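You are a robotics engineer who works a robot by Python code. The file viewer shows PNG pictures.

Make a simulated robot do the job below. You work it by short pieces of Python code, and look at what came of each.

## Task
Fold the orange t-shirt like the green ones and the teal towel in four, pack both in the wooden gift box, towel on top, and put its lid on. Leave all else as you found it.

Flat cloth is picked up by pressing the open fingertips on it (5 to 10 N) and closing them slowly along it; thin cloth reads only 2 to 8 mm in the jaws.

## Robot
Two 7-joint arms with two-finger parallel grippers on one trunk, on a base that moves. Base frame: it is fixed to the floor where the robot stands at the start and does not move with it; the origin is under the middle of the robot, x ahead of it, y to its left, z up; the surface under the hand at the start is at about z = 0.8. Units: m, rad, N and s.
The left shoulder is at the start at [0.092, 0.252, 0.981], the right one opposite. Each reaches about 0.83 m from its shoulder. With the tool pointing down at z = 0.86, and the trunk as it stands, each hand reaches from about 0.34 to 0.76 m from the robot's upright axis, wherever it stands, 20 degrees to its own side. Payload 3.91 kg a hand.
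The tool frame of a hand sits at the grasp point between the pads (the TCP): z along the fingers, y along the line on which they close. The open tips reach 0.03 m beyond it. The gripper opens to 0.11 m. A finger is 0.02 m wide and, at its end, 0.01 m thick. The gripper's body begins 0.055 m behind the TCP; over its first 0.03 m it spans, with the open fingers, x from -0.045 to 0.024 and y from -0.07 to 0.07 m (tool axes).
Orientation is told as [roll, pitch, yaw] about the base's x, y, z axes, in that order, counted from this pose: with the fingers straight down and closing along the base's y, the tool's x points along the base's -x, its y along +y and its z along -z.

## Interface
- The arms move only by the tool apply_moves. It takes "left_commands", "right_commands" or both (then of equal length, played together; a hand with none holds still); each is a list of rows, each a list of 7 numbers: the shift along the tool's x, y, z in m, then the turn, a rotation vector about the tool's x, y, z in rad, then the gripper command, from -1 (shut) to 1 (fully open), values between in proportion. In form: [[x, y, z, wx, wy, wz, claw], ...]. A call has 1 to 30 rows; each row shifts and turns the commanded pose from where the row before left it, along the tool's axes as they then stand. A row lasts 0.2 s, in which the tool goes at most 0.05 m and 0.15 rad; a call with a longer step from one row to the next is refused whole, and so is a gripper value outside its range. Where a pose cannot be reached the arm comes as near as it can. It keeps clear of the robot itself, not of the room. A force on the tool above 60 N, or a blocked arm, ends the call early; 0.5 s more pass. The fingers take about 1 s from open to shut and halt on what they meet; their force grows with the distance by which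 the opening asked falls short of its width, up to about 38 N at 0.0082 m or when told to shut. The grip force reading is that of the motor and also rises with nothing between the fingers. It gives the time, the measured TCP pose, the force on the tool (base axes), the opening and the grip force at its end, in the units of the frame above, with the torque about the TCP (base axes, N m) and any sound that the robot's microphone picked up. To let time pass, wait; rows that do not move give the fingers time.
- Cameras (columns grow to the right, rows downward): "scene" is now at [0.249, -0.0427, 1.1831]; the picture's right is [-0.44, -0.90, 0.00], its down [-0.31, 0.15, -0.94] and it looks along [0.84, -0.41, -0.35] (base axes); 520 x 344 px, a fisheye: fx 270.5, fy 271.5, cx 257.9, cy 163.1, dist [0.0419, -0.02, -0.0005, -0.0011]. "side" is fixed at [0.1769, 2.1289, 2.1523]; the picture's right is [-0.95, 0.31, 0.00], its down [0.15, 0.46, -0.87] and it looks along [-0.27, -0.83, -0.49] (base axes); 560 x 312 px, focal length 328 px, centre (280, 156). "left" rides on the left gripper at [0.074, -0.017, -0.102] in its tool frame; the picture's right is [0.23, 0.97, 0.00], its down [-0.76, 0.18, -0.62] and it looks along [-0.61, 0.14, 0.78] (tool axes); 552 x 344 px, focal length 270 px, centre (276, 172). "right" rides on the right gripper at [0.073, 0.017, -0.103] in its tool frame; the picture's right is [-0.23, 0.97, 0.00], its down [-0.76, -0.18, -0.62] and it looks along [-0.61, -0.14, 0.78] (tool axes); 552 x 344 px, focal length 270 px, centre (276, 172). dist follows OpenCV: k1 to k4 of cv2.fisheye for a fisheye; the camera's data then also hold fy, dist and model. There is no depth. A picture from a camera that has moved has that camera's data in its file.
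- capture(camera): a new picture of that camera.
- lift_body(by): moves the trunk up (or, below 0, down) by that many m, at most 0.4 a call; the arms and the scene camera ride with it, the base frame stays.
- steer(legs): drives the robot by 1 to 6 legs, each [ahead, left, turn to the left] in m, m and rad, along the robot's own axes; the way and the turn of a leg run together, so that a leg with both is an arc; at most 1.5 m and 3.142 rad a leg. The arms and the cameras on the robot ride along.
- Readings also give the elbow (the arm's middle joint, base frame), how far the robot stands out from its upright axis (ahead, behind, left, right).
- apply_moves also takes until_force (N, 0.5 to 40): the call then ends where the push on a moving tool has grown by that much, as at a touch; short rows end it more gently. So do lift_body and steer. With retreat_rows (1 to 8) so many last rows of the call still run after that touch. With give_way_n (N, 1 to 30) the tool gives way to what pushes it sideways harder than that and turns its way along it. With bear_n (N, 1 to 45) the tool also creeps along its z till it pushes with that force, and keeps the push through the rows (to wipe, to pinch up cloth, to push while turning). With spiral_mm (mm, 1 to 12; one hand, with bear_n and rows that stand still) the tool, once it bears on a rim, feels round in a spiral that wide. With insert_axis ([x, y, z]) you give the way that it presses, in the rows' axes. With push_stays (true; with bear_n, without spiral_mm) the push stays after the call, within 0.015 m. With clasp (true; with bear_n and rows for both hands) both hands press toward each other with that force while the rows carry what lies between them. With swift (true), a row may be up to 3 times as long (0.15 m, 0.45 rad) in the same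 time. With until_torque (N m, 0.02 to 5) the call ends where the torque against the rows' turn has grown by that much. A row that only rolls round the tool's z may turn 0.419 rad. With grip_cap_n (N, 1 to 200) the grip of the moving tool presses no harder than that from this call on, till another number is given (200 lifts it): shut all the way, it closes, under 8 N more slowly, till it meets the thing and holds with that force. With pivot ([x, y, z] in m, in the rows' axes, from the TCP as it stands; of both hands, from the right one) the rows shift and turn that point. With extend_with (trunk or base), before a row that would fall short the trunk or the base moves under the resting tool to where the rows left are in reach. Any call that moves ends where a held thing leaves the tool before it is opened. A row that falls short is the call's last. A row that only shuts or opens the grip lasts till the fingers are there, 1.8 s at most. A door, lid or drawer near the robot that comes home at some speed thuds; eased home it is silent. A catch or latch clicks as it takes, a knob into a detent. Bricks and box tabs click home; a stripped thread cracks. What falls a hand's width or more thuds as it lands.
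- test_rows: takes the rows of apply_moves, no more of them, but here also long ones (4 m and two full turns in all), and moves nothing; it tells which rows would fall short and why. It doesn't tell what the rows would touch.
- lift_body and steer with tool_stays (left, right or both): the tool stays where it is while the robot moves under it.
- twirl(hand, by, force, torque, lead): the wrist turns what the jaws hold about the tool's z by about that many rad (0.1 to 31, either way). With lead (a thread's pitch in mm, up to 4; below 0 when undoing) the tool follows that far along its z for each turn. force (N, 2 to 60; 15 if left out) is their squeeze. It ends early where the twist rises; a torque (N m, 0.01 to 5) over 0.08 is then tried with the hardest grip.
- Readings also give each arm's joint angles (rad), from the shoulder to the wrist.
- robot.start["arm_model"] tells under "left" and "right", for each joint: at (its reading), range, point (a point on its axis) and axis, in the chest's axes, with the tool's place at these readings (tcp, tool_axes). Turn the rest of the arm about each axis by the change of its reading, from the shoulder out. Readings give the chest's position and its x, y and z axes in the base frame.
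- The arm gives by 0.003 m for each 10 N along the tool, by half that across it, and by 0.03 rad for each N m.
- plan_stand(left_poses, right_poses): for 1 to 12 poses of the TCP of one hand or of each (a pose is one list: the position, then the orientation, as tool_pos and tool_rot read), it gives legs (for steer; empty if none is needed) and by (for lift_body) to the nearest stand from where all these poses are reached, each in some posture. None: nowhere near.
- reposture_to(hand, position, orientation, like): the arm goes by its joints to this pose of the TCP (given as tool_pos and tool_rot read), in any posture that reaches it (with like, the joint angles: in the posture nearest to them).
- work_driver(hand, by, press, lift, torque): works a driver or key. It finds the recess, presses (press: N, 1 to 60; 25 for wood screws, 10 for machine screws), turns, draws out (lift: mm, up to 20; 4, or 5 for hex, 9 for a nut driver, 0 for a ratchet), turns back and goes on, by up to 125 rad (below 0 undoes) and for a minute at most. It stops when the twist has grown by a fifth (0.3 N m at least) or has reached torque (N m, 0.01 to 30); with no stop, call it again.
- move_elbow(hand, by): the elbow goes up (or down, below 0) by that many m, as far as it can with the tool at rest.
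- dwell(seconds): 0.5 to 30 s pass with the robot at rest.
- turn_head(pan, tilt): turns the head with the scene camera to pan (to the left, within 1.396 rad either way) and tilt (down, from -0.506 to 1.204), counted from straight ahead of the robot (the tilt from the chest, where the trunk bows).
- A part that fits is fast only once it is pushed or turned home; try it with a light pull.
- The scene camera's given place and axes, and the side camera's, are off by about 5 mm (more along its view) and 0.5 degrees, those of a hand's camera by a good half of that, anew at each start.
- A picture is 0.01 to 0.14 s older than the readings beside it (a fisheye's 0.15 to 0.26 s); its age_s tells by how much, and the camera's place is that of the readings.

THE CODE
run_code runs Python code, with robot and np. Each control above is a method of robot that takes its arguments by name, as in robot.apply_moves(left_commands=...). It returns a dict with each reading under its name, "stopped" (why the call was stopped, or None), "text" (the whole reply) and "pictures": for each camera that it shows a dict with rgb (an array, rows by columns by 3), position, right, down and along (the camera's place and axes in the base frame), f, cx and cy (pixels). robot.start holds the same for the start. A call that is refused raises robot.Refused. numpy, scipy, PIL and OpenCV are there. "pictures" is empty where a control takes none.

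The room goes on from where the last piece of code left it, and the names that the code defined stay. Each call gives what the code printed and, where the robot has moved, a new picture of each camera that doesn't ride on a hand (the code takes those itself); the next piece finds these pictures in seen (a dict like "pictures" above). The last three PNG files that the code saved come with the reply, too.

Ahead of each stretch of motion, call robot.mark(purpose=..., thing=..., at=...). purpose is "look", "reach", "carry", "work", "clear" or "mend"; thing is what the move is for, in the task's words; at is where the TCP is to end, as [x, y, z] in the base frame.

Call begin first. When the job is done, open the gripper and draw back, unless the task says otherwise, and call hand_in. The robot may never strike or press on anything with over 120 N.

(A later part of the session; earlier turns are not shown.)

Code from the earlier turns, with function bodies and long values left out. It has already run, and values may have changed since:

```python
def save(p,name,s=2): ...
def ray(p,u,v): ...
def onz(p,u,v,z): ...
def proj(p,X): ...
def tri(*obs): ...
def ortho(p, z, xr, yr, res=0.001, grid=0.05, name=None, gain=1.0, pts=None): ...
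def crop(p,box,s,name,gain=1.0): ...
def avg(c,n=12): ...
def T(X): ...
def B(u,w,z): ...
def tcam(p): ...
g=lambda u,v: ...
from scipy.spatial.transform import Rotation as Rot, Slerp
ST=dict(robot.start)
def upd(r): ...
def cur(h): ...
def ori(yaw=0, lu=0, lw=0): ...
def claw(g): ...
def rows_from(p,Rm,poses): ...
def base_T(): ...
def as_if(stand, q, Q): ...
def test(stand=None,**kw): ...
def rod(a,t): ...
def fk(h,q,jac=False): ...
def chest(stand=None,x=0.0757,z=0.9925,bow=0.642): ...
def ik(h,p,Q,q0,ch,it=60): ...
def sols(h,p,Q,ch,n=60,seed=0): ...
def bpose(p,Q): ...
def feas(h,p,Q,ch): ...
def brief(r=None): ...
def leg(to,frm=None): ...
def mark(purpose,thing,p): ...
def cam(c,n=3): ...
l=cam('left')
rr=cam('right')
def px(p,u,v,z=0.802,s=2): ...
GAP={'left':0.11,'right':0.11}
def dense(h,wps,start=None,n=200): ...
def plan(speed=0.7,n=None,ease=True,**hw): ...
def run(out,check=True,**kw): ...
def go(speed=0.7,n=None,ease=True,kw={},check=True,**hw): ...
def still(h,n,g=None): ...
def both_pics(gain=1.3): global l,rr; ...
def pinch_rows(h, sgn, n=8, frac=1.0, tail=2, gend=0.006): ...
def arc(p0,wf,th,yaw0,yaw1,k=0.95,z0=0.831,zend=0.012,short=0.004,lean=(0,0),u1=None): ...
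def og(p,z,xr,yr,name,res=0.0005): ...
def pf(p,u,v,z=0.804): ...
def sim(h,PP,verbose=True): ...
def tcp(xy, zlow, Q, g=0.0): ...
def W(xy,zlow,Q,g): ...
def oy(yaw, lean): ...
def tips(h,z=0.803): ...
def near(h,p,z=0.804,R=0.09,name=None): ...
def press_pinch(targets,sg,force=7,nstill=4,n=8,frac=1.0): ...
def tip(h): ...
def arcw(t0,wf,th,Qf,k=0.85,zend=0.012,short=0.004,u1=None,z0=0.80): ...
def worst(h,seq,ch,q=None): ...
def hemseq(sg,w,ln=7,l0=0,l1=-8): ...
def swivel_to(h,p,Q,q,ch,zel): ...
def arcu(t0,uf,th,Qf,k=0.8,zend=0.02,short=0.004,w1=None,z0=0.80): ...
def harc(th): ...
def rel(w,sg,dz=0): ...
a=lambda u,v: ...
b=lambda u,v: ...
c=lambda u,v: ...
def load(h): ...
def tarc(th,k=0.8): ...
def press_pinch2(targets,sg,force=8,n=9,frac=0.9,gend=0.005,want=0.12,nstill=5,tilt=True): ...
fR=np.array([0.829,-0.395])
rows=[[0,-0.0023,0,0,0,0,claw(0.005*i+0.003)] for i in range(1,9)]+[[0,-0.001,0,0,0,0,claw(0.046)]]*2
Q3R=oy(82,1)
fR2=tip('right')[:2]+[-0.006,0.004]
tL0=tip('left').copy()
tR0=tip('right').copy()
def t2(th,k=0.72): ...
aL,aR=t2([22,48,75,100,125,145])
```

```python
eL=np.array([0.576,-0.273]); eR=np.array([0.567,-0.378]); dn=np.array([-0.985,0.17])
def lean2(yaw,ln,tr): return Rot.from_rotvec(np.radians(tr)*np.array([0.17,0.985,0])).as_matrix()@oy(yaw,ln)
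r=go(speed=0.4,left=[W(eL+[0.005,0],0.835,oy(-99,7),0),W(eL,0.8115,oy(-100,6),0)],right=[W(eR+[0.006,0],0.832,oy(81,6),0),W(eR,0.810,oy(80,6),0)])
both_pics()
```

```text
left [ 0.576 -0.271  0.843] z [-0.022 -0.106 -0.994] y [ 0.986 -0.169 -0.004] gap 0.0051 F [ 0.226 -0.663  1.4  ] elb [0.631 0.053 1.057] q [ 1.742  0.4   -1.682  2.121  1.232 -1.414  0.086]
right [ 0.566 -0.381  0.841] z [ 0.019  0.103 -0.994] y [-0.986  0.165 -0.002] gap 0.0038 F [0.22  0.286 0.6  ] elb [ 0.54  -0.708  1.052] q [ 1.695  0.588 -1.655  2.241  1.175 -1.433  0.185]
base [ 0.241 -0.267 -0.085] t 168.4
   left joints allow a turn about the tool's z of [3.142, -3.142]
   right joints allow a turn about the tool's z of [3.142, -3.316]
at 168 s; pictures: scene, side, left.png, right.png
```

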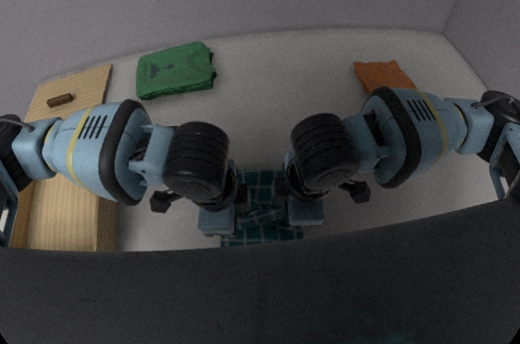

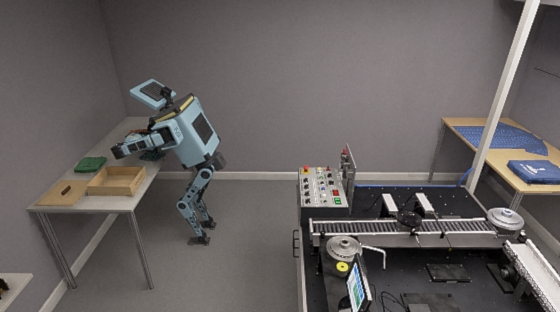

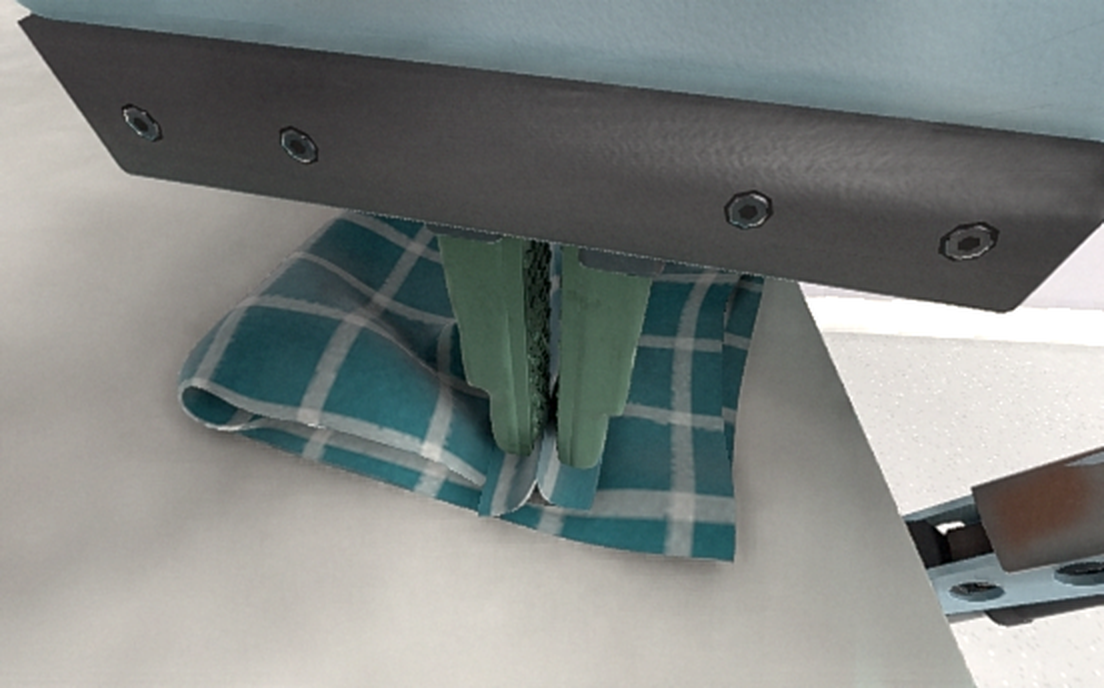

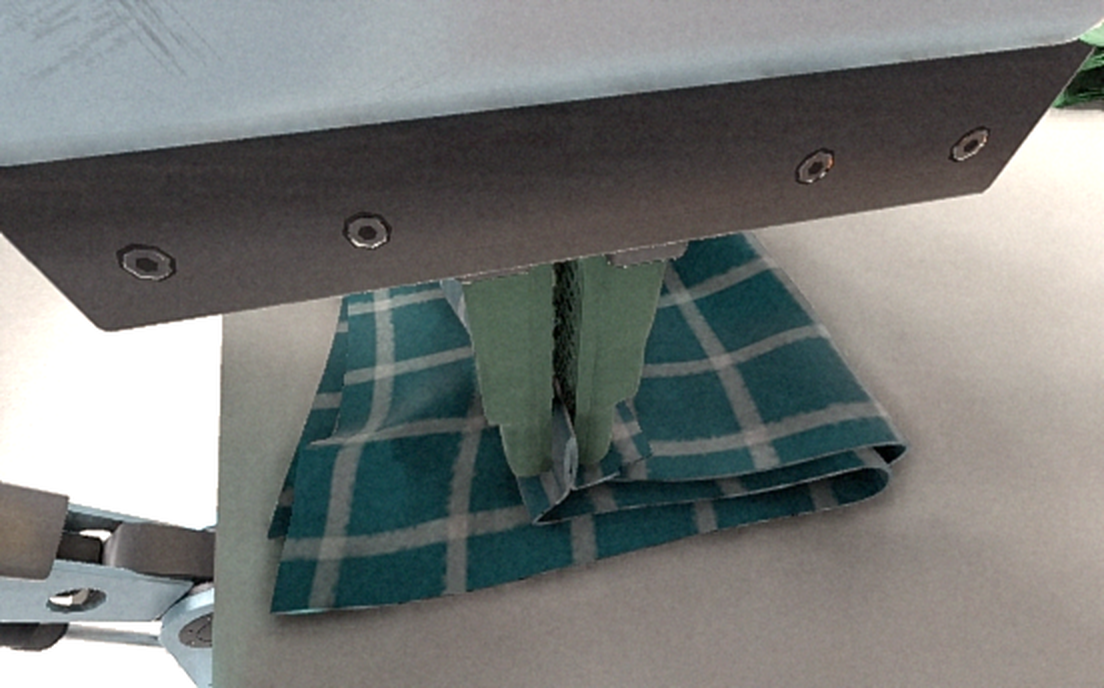

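```python
eL2=eL-dn*0.025; eR2=eR-dn*0.019+[0,-0.003]
r=go(n=8,left=[W(eL-dn*0.008,0.828,oy(-100,6),0),W(eL2,0.828,oy(-100,6),0),W(eL2,0.8135,oy(-100,6),0)],right=[W(eR-dn*0.006,0.826,oy(80,6),0),W(eR2,0.826,oy(80,6),0),W(eR2,0.811,oy(80,6),0)])
both_pics()
```

```text
left [ 0.601 -0.274  0.844] z [-0.013 -0.1   -0.995] y [ 0.984 -0.177  0.005] gap 0.0051 F [-0.339 -1.488  1.8  ] elb [0.632 0.051 1.061] q [ 1.751  0.394 -1.665  2.046  1.255 -1.41   0.005]
right [ 0.585 -0.387  0.842] z [ 0.02   0.103 -0.994] y [-0.985  0.174 -0.002] gap 0.0038 F [-0.103  1.233  0.9  ] elb [ 0.539 -0.711  1.058] q [ 1.714  0.6   -1.648  2.187  1.206 -1.412  0.127]
base [ 0.241 -0.267 -0.085] t 170.4
   left joints allow a turn about the tool's z of [2.967, -3.316]
   right joints allow a turn about the tool's z of [3.142, -3.316]
at 170 s; pictures: scene, side, left.png, right.png
```

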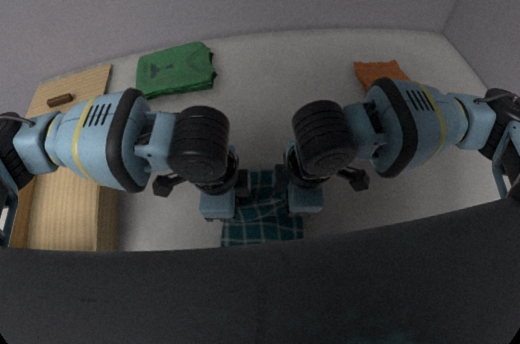

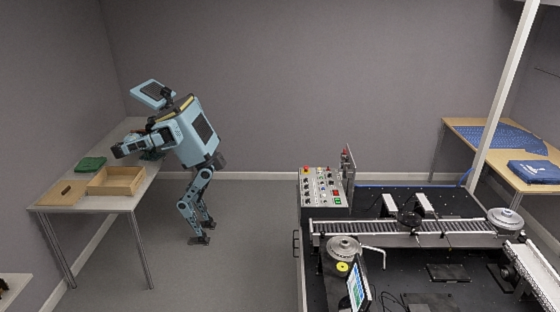

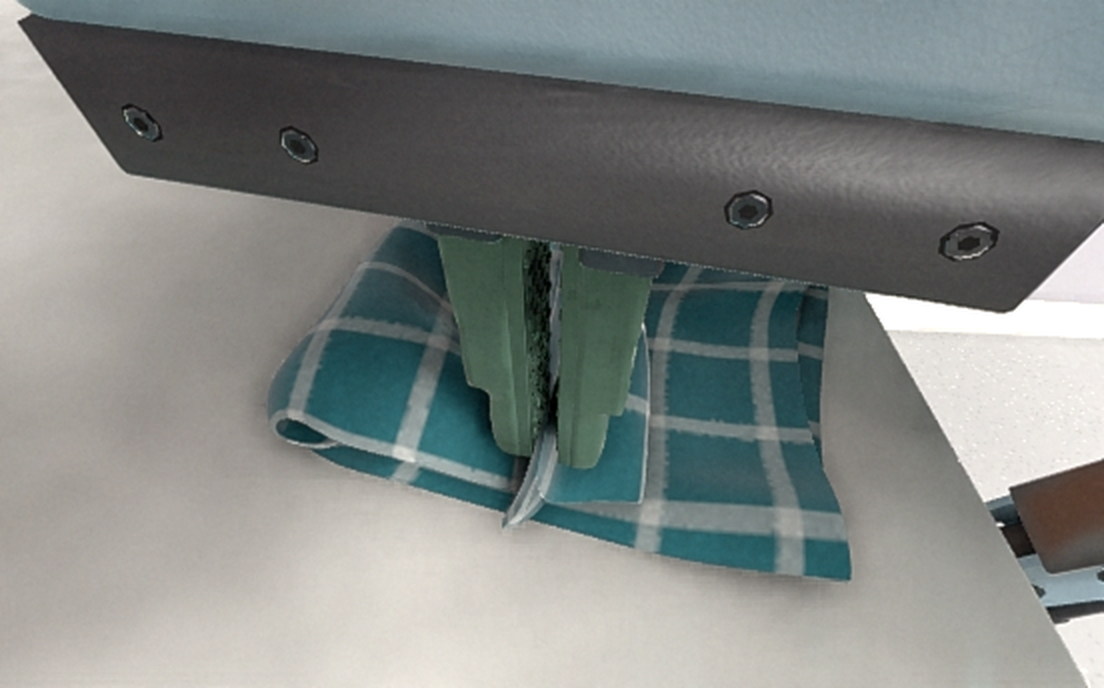

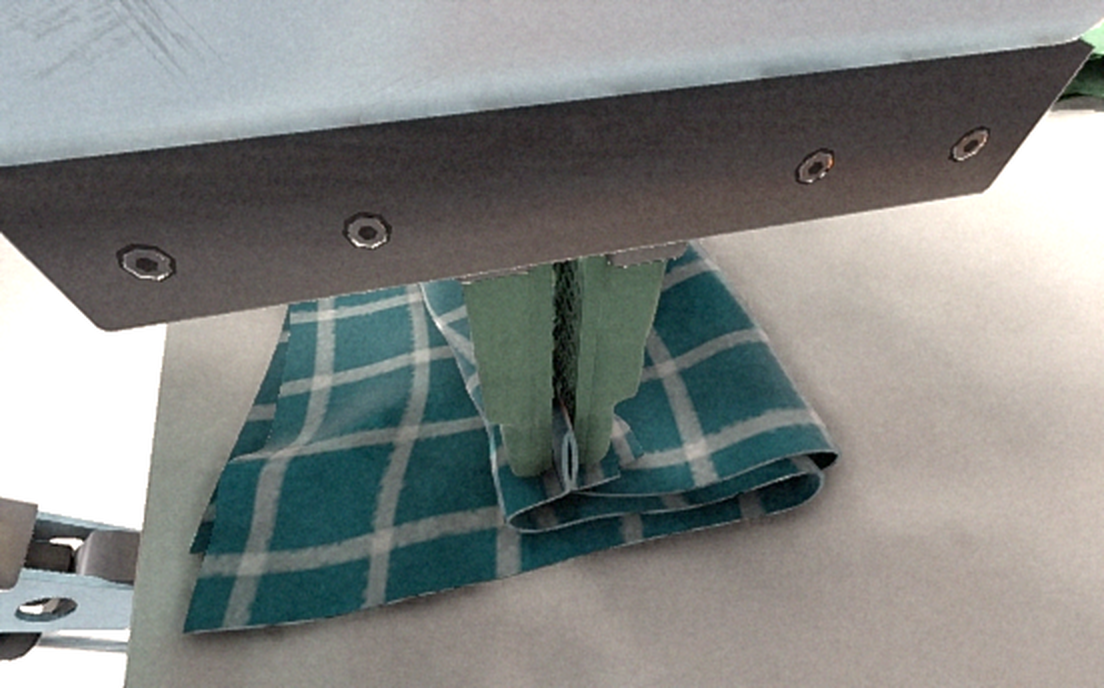

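```python
mark('mend','teal towel, second fold',(0.584,-0.381,0.842))
QaL=oy(-99,7); QaR=oy(81,6)
r=go(speed=0.6,left=[W((0.645,-0.279),0.868,QaL,0),W((0.707,-0.285),0.912,QaL,0)],right=[W((0.63,-0.386),0.857,QaR,0),W((0.686,-0.391),0.894,QaR,0)])
both_pics()
```

```text
left [ 0.708 -0.281  0.941] z [-0.017 -0.125 -0.992] y [ 0.988 -0.151  0.002] gap 0.0051 F [-0.344 -0.54  -0.3  ] elb [0.644 0.044 1.117] q [ 1.916  0.375 -1.501  1.745  1.515 -1.497 -0.276]
right [ 0.686 -0.394  0.924] z [ 0.009  0.101 -0.995] y [-0.988  0.157  0.007] gap 0.0038 F [-0.032  0.095 -0.1  ] elb [ 0.561 -0.696  1.109] q [ 1.883  0.545 -1.513  1.888  1.478 -1.497 -0.155]
base [ 0.241 -0.267 -0.085] t 172.8
   left joints allow a turn about the tool's z of [2.618, -3.316]
   right joints allow a turn about the tool's z of [3.142, -2.793]
at 173 s; pictures: scene, side, left.png, right.png
```

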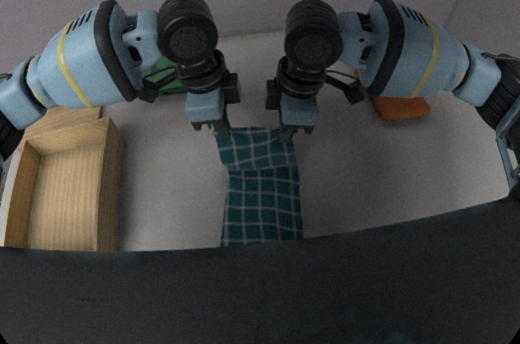

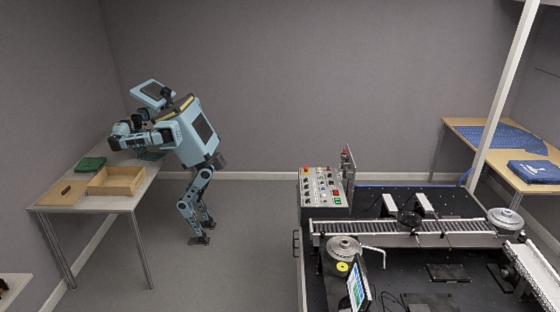

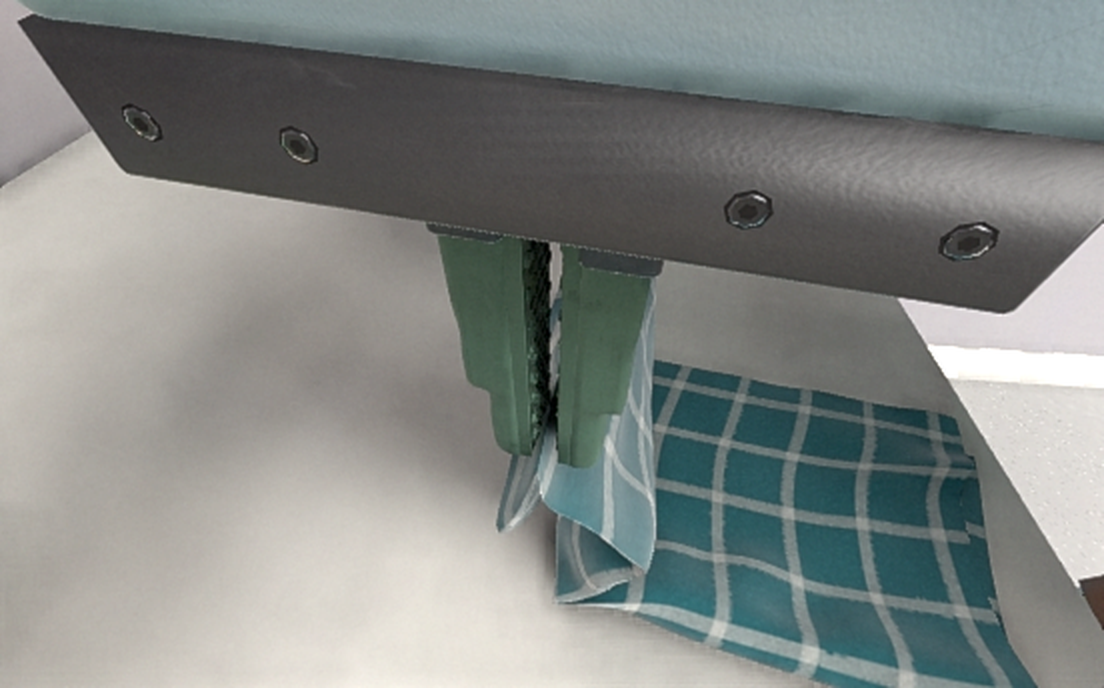

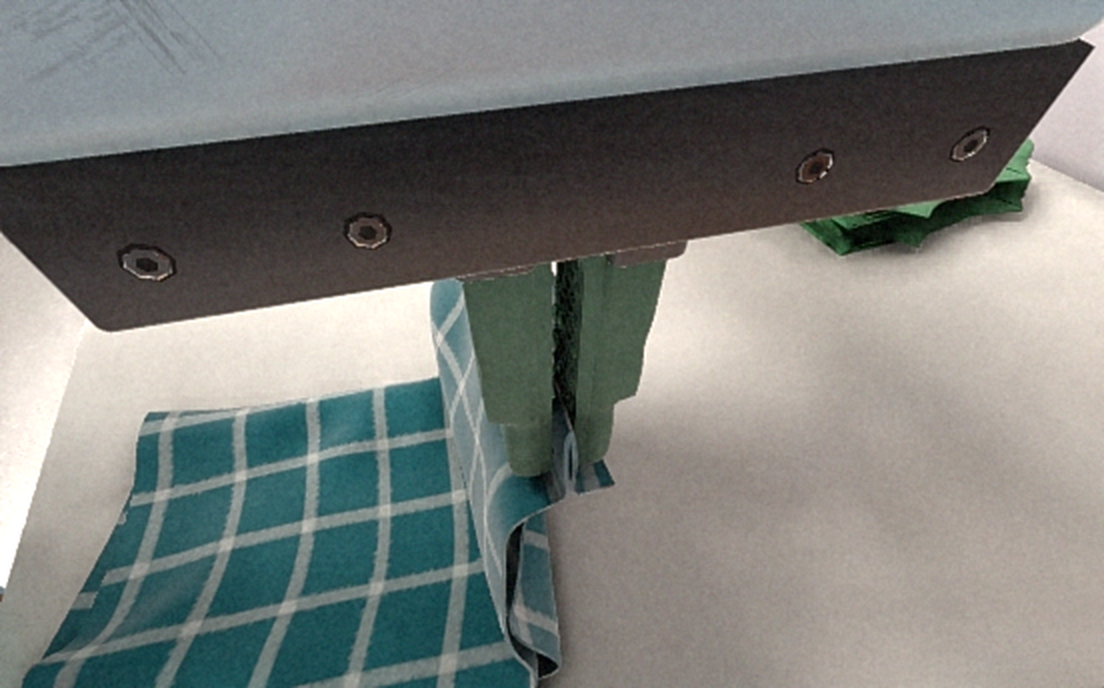

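```python
r=go(speed=0.55,left=[W((0.715,-0.286),0.938,QaL,0),W((0.752,-0.290),0.905,QaL,0)],right=[W((0.694,-0.392),0.920,QaR,0),W((0.73,-0.397),0.888,QaR,0)])
both_pics()
```

```text
left [ 0.752 -0.287  0.936] z [-0.02  -0.113 -0.993] y [ 0.987 -0.16  -0.002] gap 0.0051 F [ 0.224 -0.346 -0.3  ] elb [0.647 0.024 1.115] q [ 1.909  0.312 -1.491  1.545  1.513 -1.508 -0.426]
right [ 0.729 -0.401  0.919] z [ 0.02   0.106 -0.994] y [-0.988  0.156 -0.003] gap 0.0038 F [ 0.   0.  -0.1] elb [ 0.566 -0.686  1.105] q [ 1.871  0.508 -1.497  1.724  1.471 -1.487 -0.286]
base [ 0.241 -0.267 -0.085] t 174.5
   left joints allow a turn about the tool's z of [2.443, -3.491]
   right joints allow a turn about the tool's z of [3.316, -2.618]
at 175 s; pictures: scene, side, left.png, right.png
```

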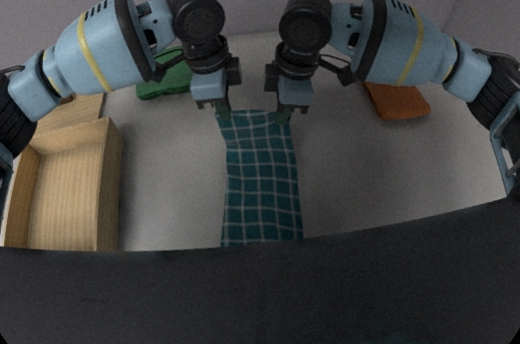

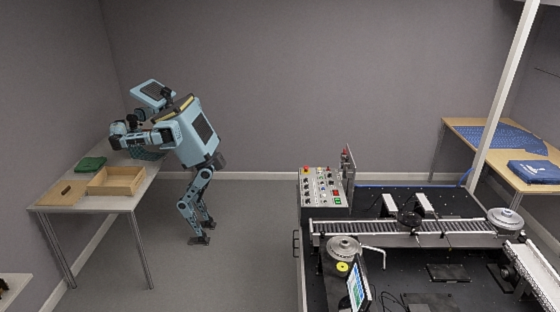

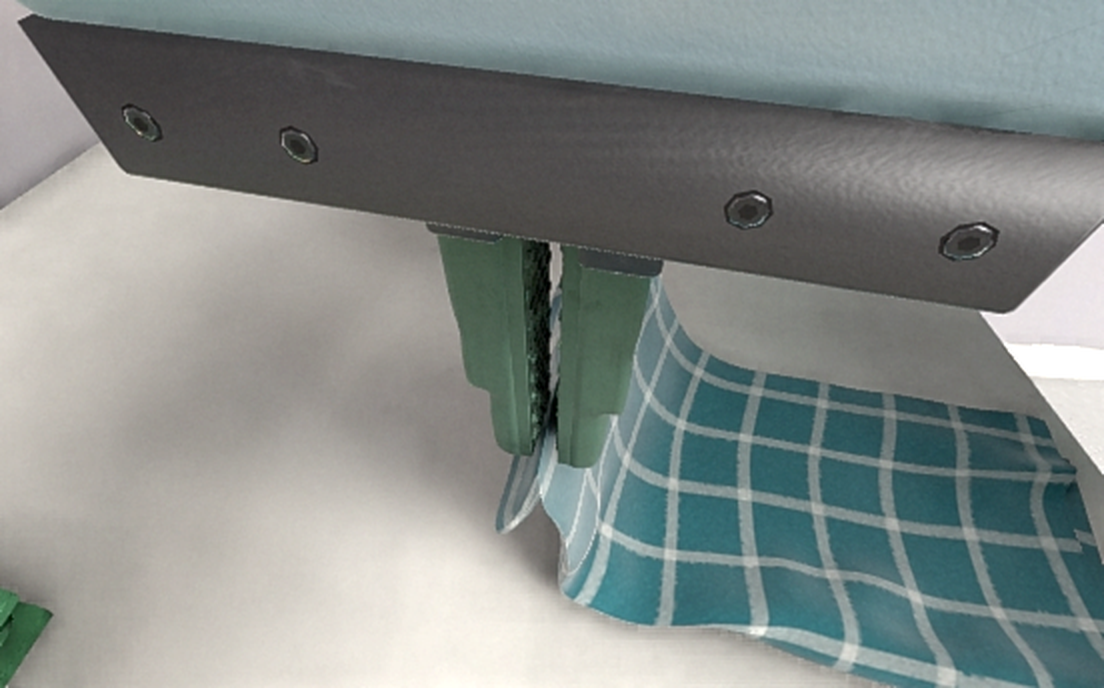

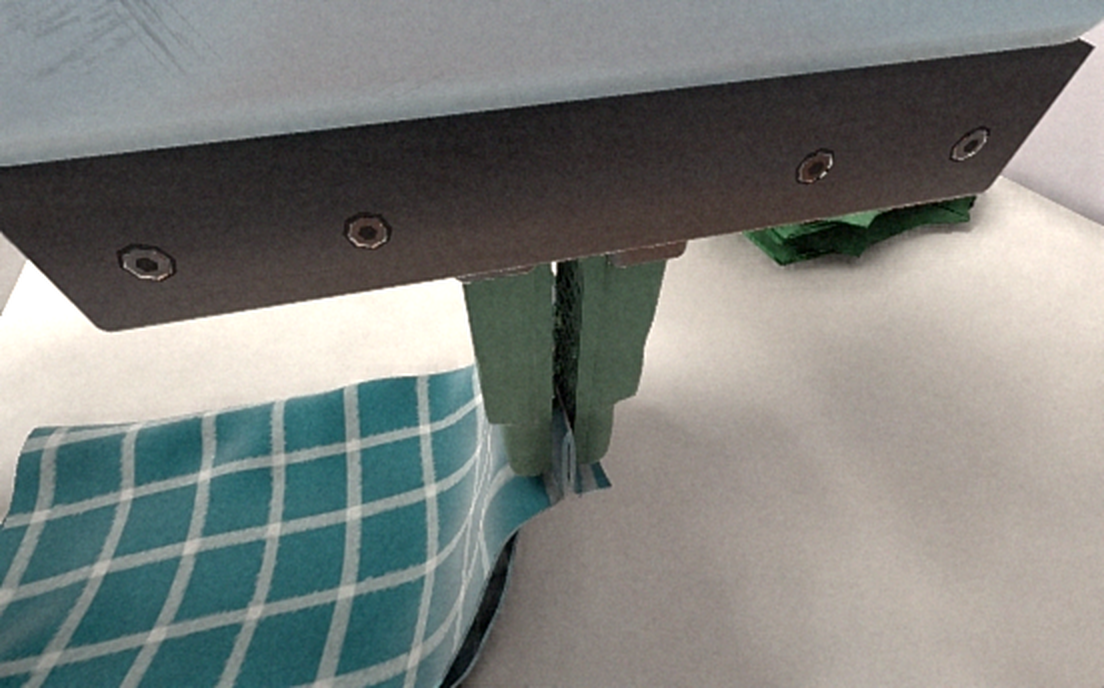

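```python
print(pf(rr,30,430,.803),pf(l,1045,418,.803))
mark('work','teal towel, second fold',(0.588,-0.383,0.842))
eL=np.array([0.603,-0.276]); eR=np.array([0.589,-0.383])
r=go(speed=0.45,left=[W((0.70,-0.285),0.897,QaL,0),W((0.648,-0.280),0.855,QaL,0),W(eL,0.815,oy(-100,6),0)],right=[W((0.68,-0.392),0.882,QaR,0),W((0.631,-0.387),0.846,QaR,0),W(eR,0.8125,oy(80,6),0)])
both_pics()
```

```text
[ 0.518 -0.243  0.803] [ 0.49  -0.393  0.803]
left [ 0.603 -0.273  0.846] z [-0.022 -0.11  -0.994] y [ 0.984 -0.176 -0.002] gap 0.0051 F [ 0.195 -0.884  0.1  ] elb [0.632 0.054 1.063] q [ 1.763  0.403 -1.663  2.046  1.272 -1.4   -0.002]
right [ 0.589 -0.385  0.844] z [ 0.024  0.105 -0.994] y [-0.985  0.174 -0.005] gap 0.0035 F [0.344 0.54  0.5  ] elb [ 0.542 -0.709  1.06 ] q [ 1.73   0.593 -1.651  2.182  1.213 -1.407  0.131]
base [ 0.241 -0.267 -0.085] t 177.2
   left joints allow a turn about the tool's z of [2.967, -3.316]
   right joints allow a turn about the tool's z of [3.142, -3.316]
at 177 s; pictures: scene, side, left.png, right.png
```

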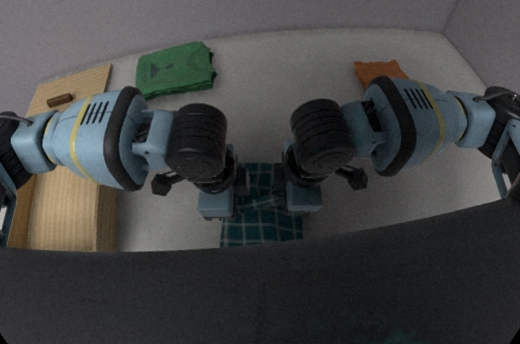

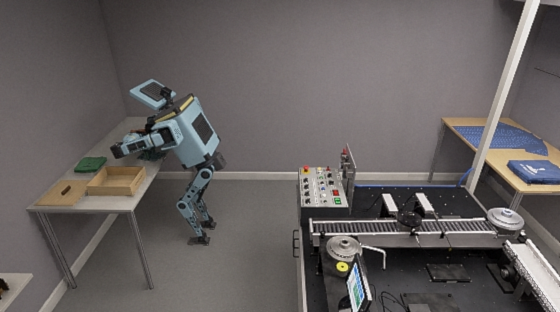

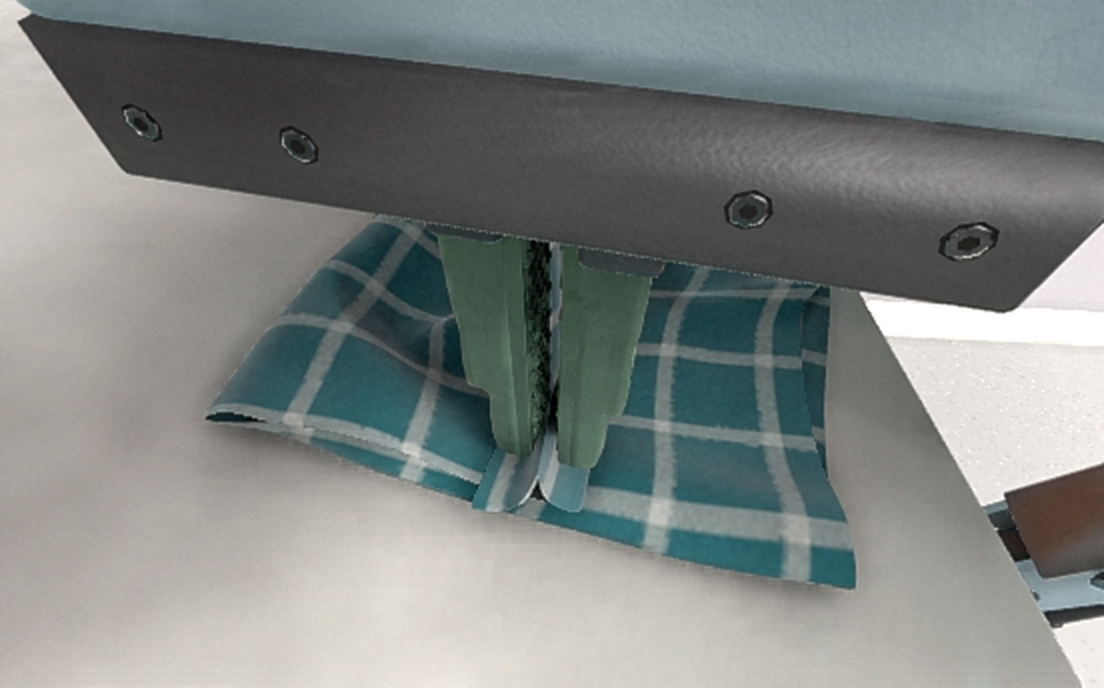

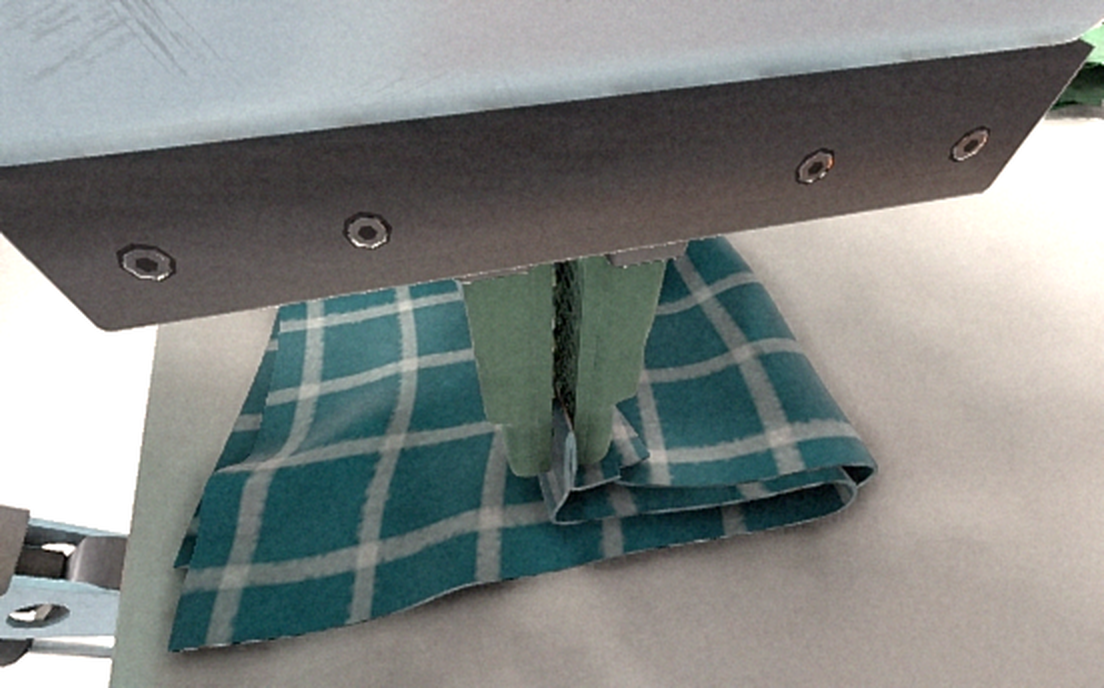

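```python
mark('clear','teal towel',(0.56,-0.39,0.92))
def rel2(e,yaw,z,L): return [W(e+dn*0.011,z+0.004,oy(yaw,6),0.026),W(e+dn*0.04,z+0.001,lean2(yaw,6,3),0.026),W(e+dn*0.075,z,lean2(yaw,6,8),0.026),W(e+dn*L,z,lean2(yaw,6,13),0.026),W(e+dn*0.04,0.885,lean2(yaw,6,6),0.035)]
r=go(n=20,ease=False,left=rel2(eL,-100,0.8075,0.105),right=rel2(eR,80,0.8055,0.112))
both_pics(); og(l,0.805,(0.45,0.75),(-0.45,-0.2),'scene.png',0.0004)
```

```text
left [ 0.567 -0.267  0.918] z [-0.121 -0.088 -0.989] y [ 0.98  -0.172 -0.104] gap 0.0351 F [ 0.381 -0.187 -0.1  ] elb [0.638 0.053 1.091] q [ 1.836  0.405 -1.534  2.155  1.504 -1.518  0.086]
right [ 0.553 -0.38   0.918] z [-0.094  0.119 -0.988] y [-0.977  0.178  0.114] gap 0.0346 F [-0.191  0.252 -0.3  ] elb [ 0.549 -0.71   1.089] q [ 1.81   0.593 -1.508  2.283  1.496 -1.52   0.213]
base [ 0.241 -0.267 -0.085] t 181.9
   left joints allow a turn about the tool's z of [2.967, -2.967]
   right joints allow a turn about the tool's z of [2.793, -3.142]
at 182 s; pictures: scene, side, left.png, right.png, scene.png
```

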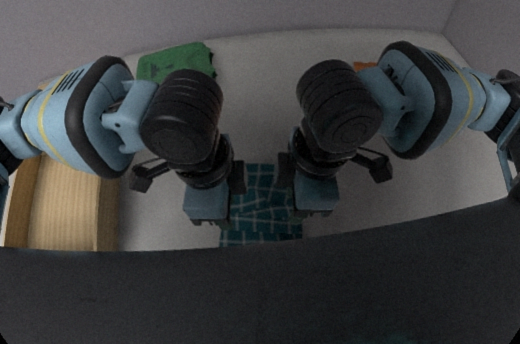

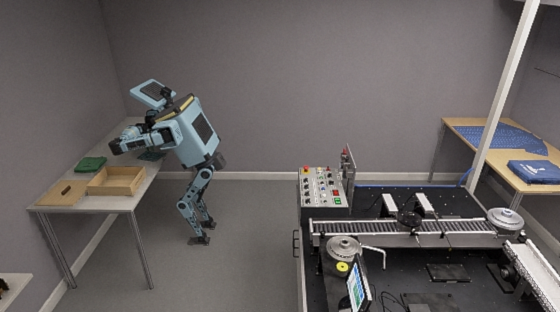

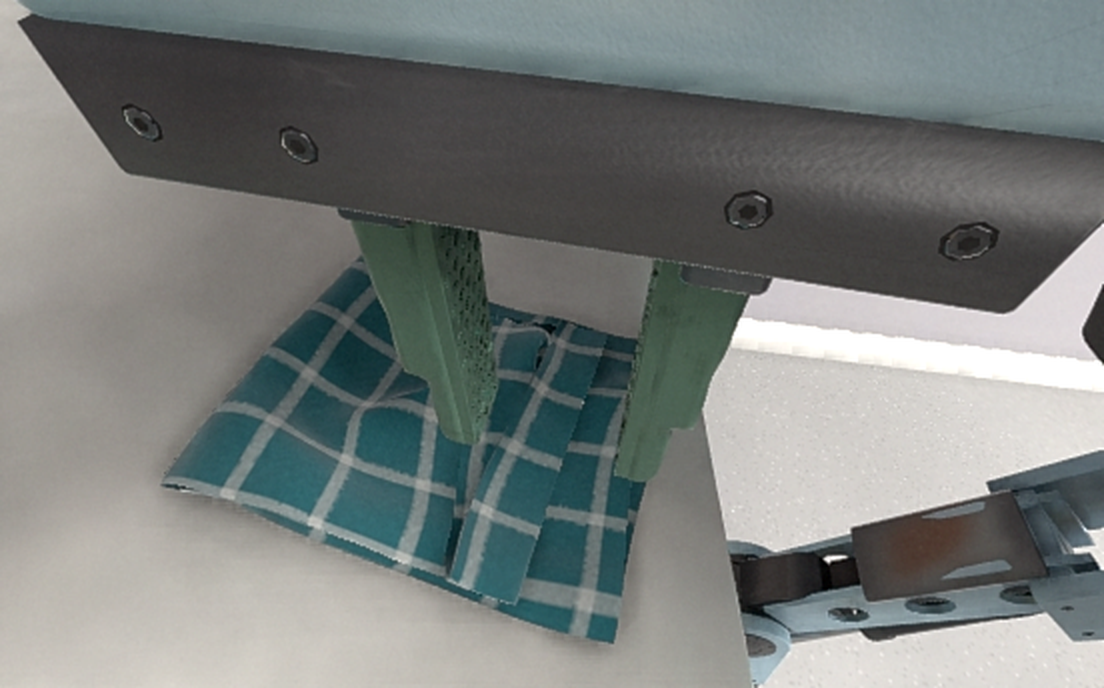

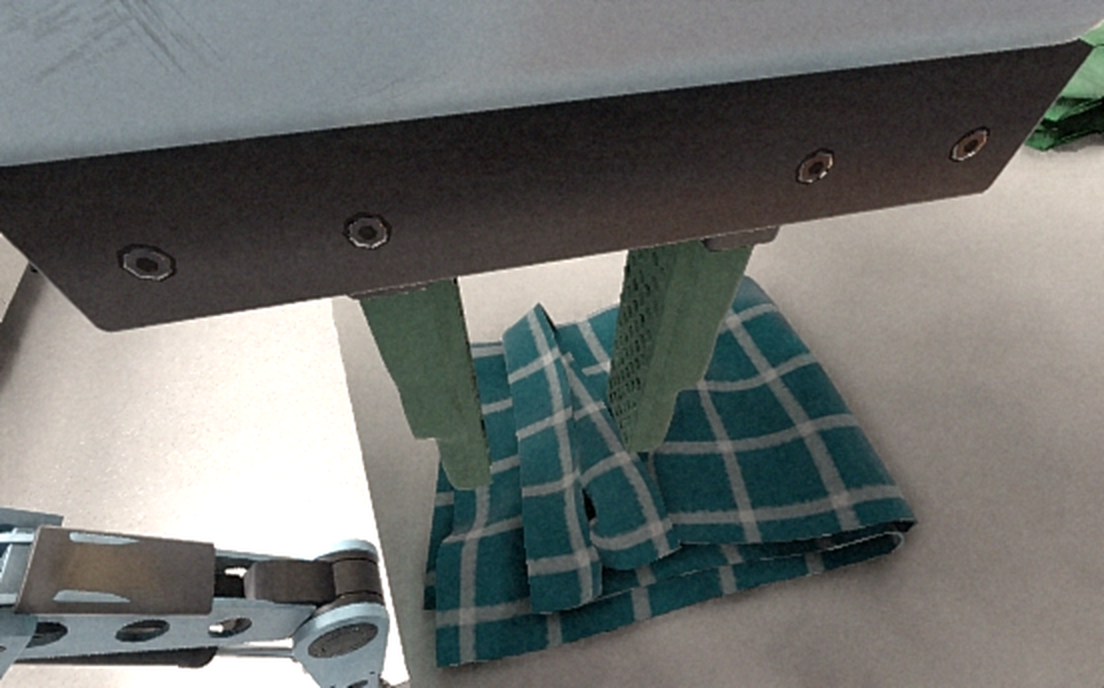

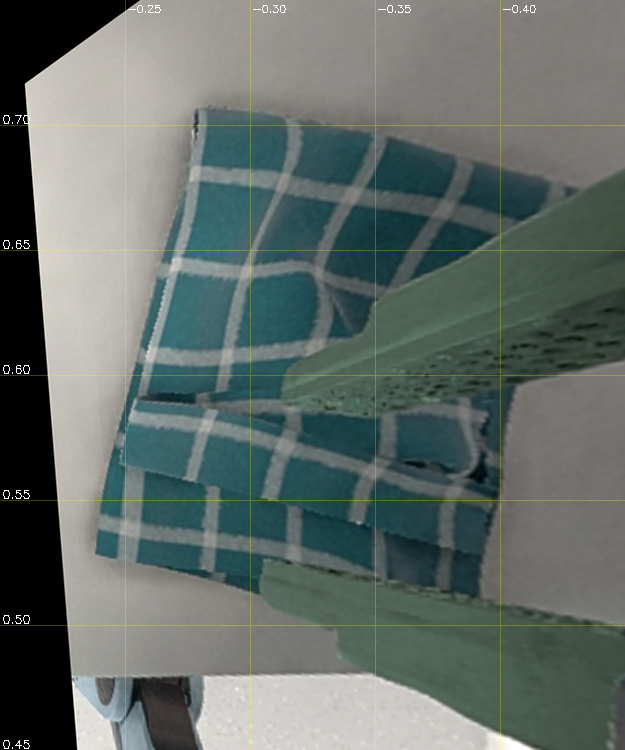

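```python
og(rr,0.807,(0.45,0.75),(-0.45,-0.2),'right.png',0.0004)
mark('mend','teal towel, turned-back edge',(0.55,-0.37,0.837))
QsL=oy(-100,4); QsR=oy(80,4)
cL=np.array([0.604,-0.277])+dn*0.05; cR=np.array([0.607,-0.381])+dn*0.05
r=go(speed=0.5,left=[W(cL,0.845,QsL,0.10),W(cL,0.822,QsL,0.10)],right=[W(cR,0.845,QsR,0.10),W(cR,0.82,QsR,0.10)])
both_pics(); near('left',l,0.808); near('right',rr,0.808)
```

```text
left [ 0.555 -0.266  0.853] z [-0.017 -0.066 -0.998] y [ 0.985 -0.171 -0.005] gap 0.1002 F [ 0.602 -0.218  0.   ] elb [0.634 0.046 1.063] q [ 1.766  0.377 -1.693  2.185  1.248 -1.466  0.171]
right [ 0.558 -0.375  0.85 ] z [ 0.015  0.068 -0.998] y [-0.985  0.172 -0.003] gap 0.0999 F [-0.032  0.095  0.1  ] elb [ 0.55  -0.696  1.058] q [ 1.733  0.543 -1.665  2.258  1.203 -1.477  0.253]
base [ 0.241 -0.267 -0.085] t 183.3
   left joints allow a turn about the tool's z of [3.316, -3.142]
   right joints allow a turn about the tool's z of [2.967, -3.316]
at 183 s; pictures: scene, side, left.png, right.png
```

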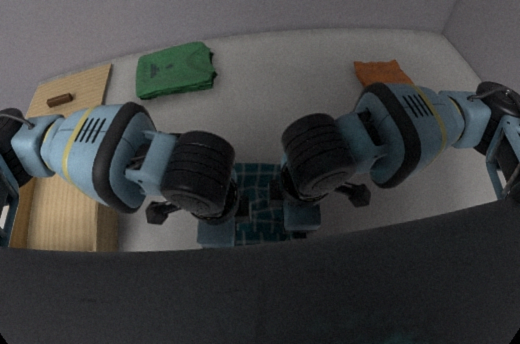

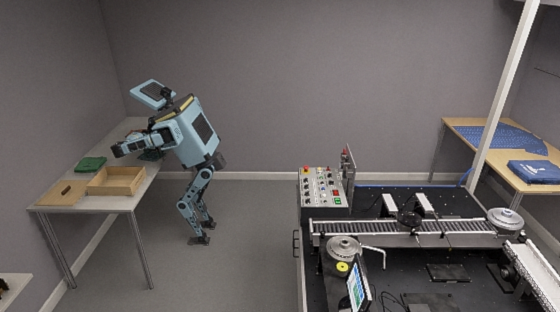

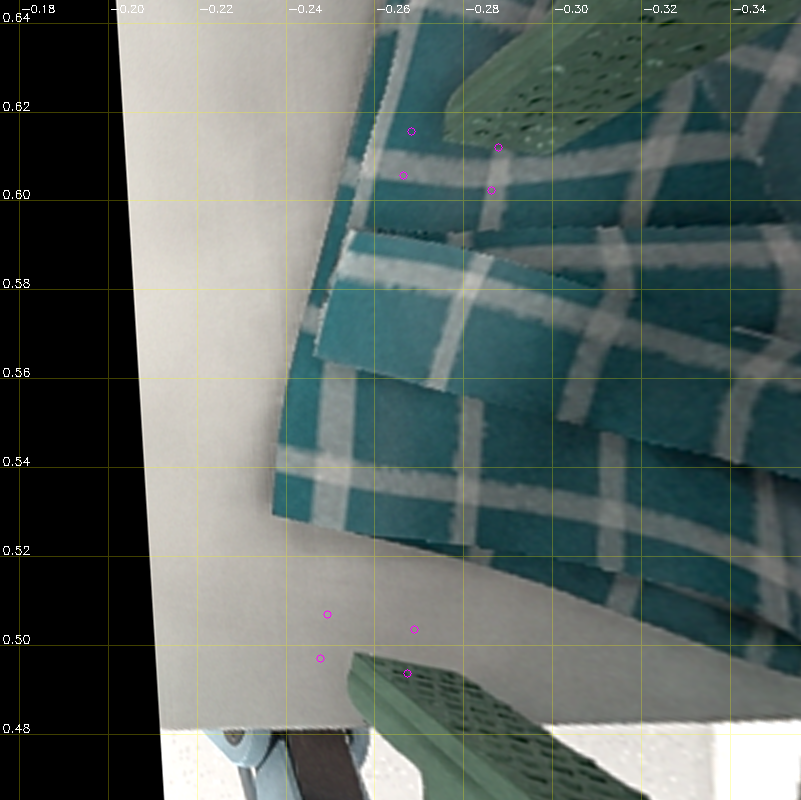

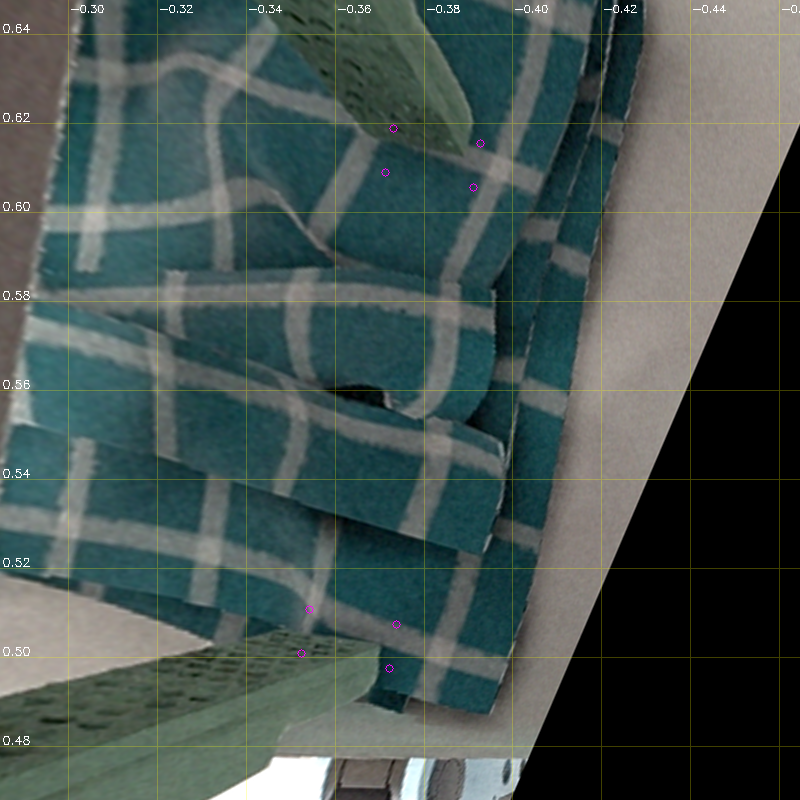

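```python
r=go(n=3,left=[W(cL,0.8095,QsL,0.10)],right=[W(cR,0.8075,QsR,0.10)])
r=upd(robot.apply_moves(left_commands=still('left',5),right_commands=still('right',5),bear_n=1)); brief(r); print(tip('left'),tip('right'))
```

```text
left [ 0.555 -0.267  0.839] z [-0.009 -0.067 -0.998] y [ 0.985 -0.17   0.003] gap 0.1002 F [ 0.002 -0.316 -0.2  ] elb [0.633 0.044 1.055] q [ 1.745  0.372 -1.716  2.173  1.204 -1.454  0.171]
right [ 0.558 -0.375  0.838] z [ 0.016  0.068 -0.998] y [-0.985  0.17  -0.004] gap 0.0999 F [ 0.157  0.159 -0.1  ] elb [ 0.549 -0.695  1.052] q [ 1.71   0.543 -1.682  2.244  1.173 -1.463  0.244]
base [ 0.241 -0.267 -0.085] t 184.3
   left joints allow a turn about the tool's z of [3.316, -3.142]
   right joints allow a turn about the tool's z of [2.967, -3.491]
left [ 0.555 -0.267  0.838] z [-0.009 -0.067 -0.998] y [ 0.985 -0.17   0.003] gap 0.1002 F [-0.25  -0.508 -0.2  ] elb [0.633 0.044 1.054] q [ 1.742  0.372 -1.717  2.171  1.199 -1.45   0.169]
right [ 0.557 -0.374  0.836] z [ 0.018  0.068 -0.998] y [-0.985  0.17  -0.006] gap 0.0999 F [ 0.062  0.127 -0.1  ] elb [ 0.548 -0.695  1.05 ] q [ 1.707  0.541 -1.686  2.241  1.166 -1.459  0.244]
base [ 0.241 -0.267 -0.085] t 185.7
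   left_mean force [-0.22, -0.33, -0.29]
   right_mean force [0.09, 0.09, -0.05]
   left joints allow a turn about the tool's z of [3.316, -3.142]
   right joints allow a turn about the tool's z of [2.967, -3.491]
[ 0.555 -0.269  0.808] [ 0.558 -0.372  0.806]
at 186 s; pictures: scene, side
```

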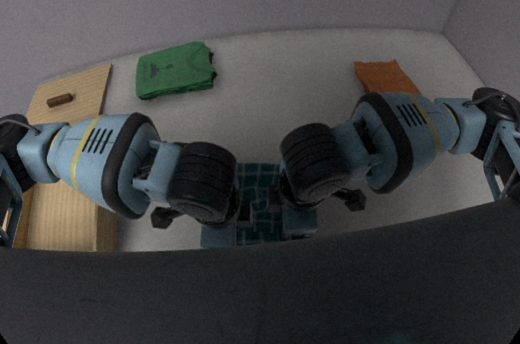

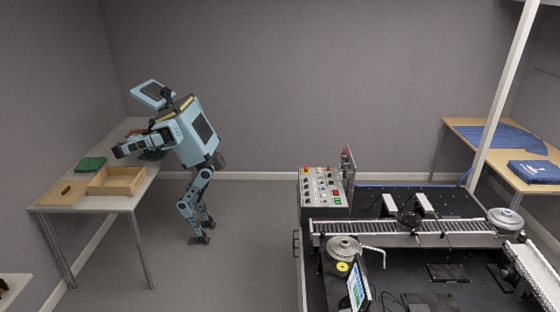

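```python
done={'left':False,'right':False}; F0={h:T(ST[h+'_wrist_force'])[2] for h in done}
for it in range(4):
    cm={h+'_commands':[[0,0,0.0008,0,0,0,claw(0.10)]]*(3 if it==0 else 2) for h in done if not done[h]}
    r=upd(robot.apply_moves(**cm))
    for h in done:
        f=T(ST[h+'_wrist_force'])[2]-F0[h]; print(it,h,round(f,2),tip(h)[2].round(4))
        if f>0.45: done[h]=True
    if all(done.values()): break
both_pics()
```

```text
0 left 0.0 0.8053
0 right 0.0 0.804
1 left 0.1 0.8041
1 right 0.1 0.8026
2 left 1.3 0.8019
2 right 1.0 0.801
at 188 s; pictures: scene, side, left.png, right.png
```

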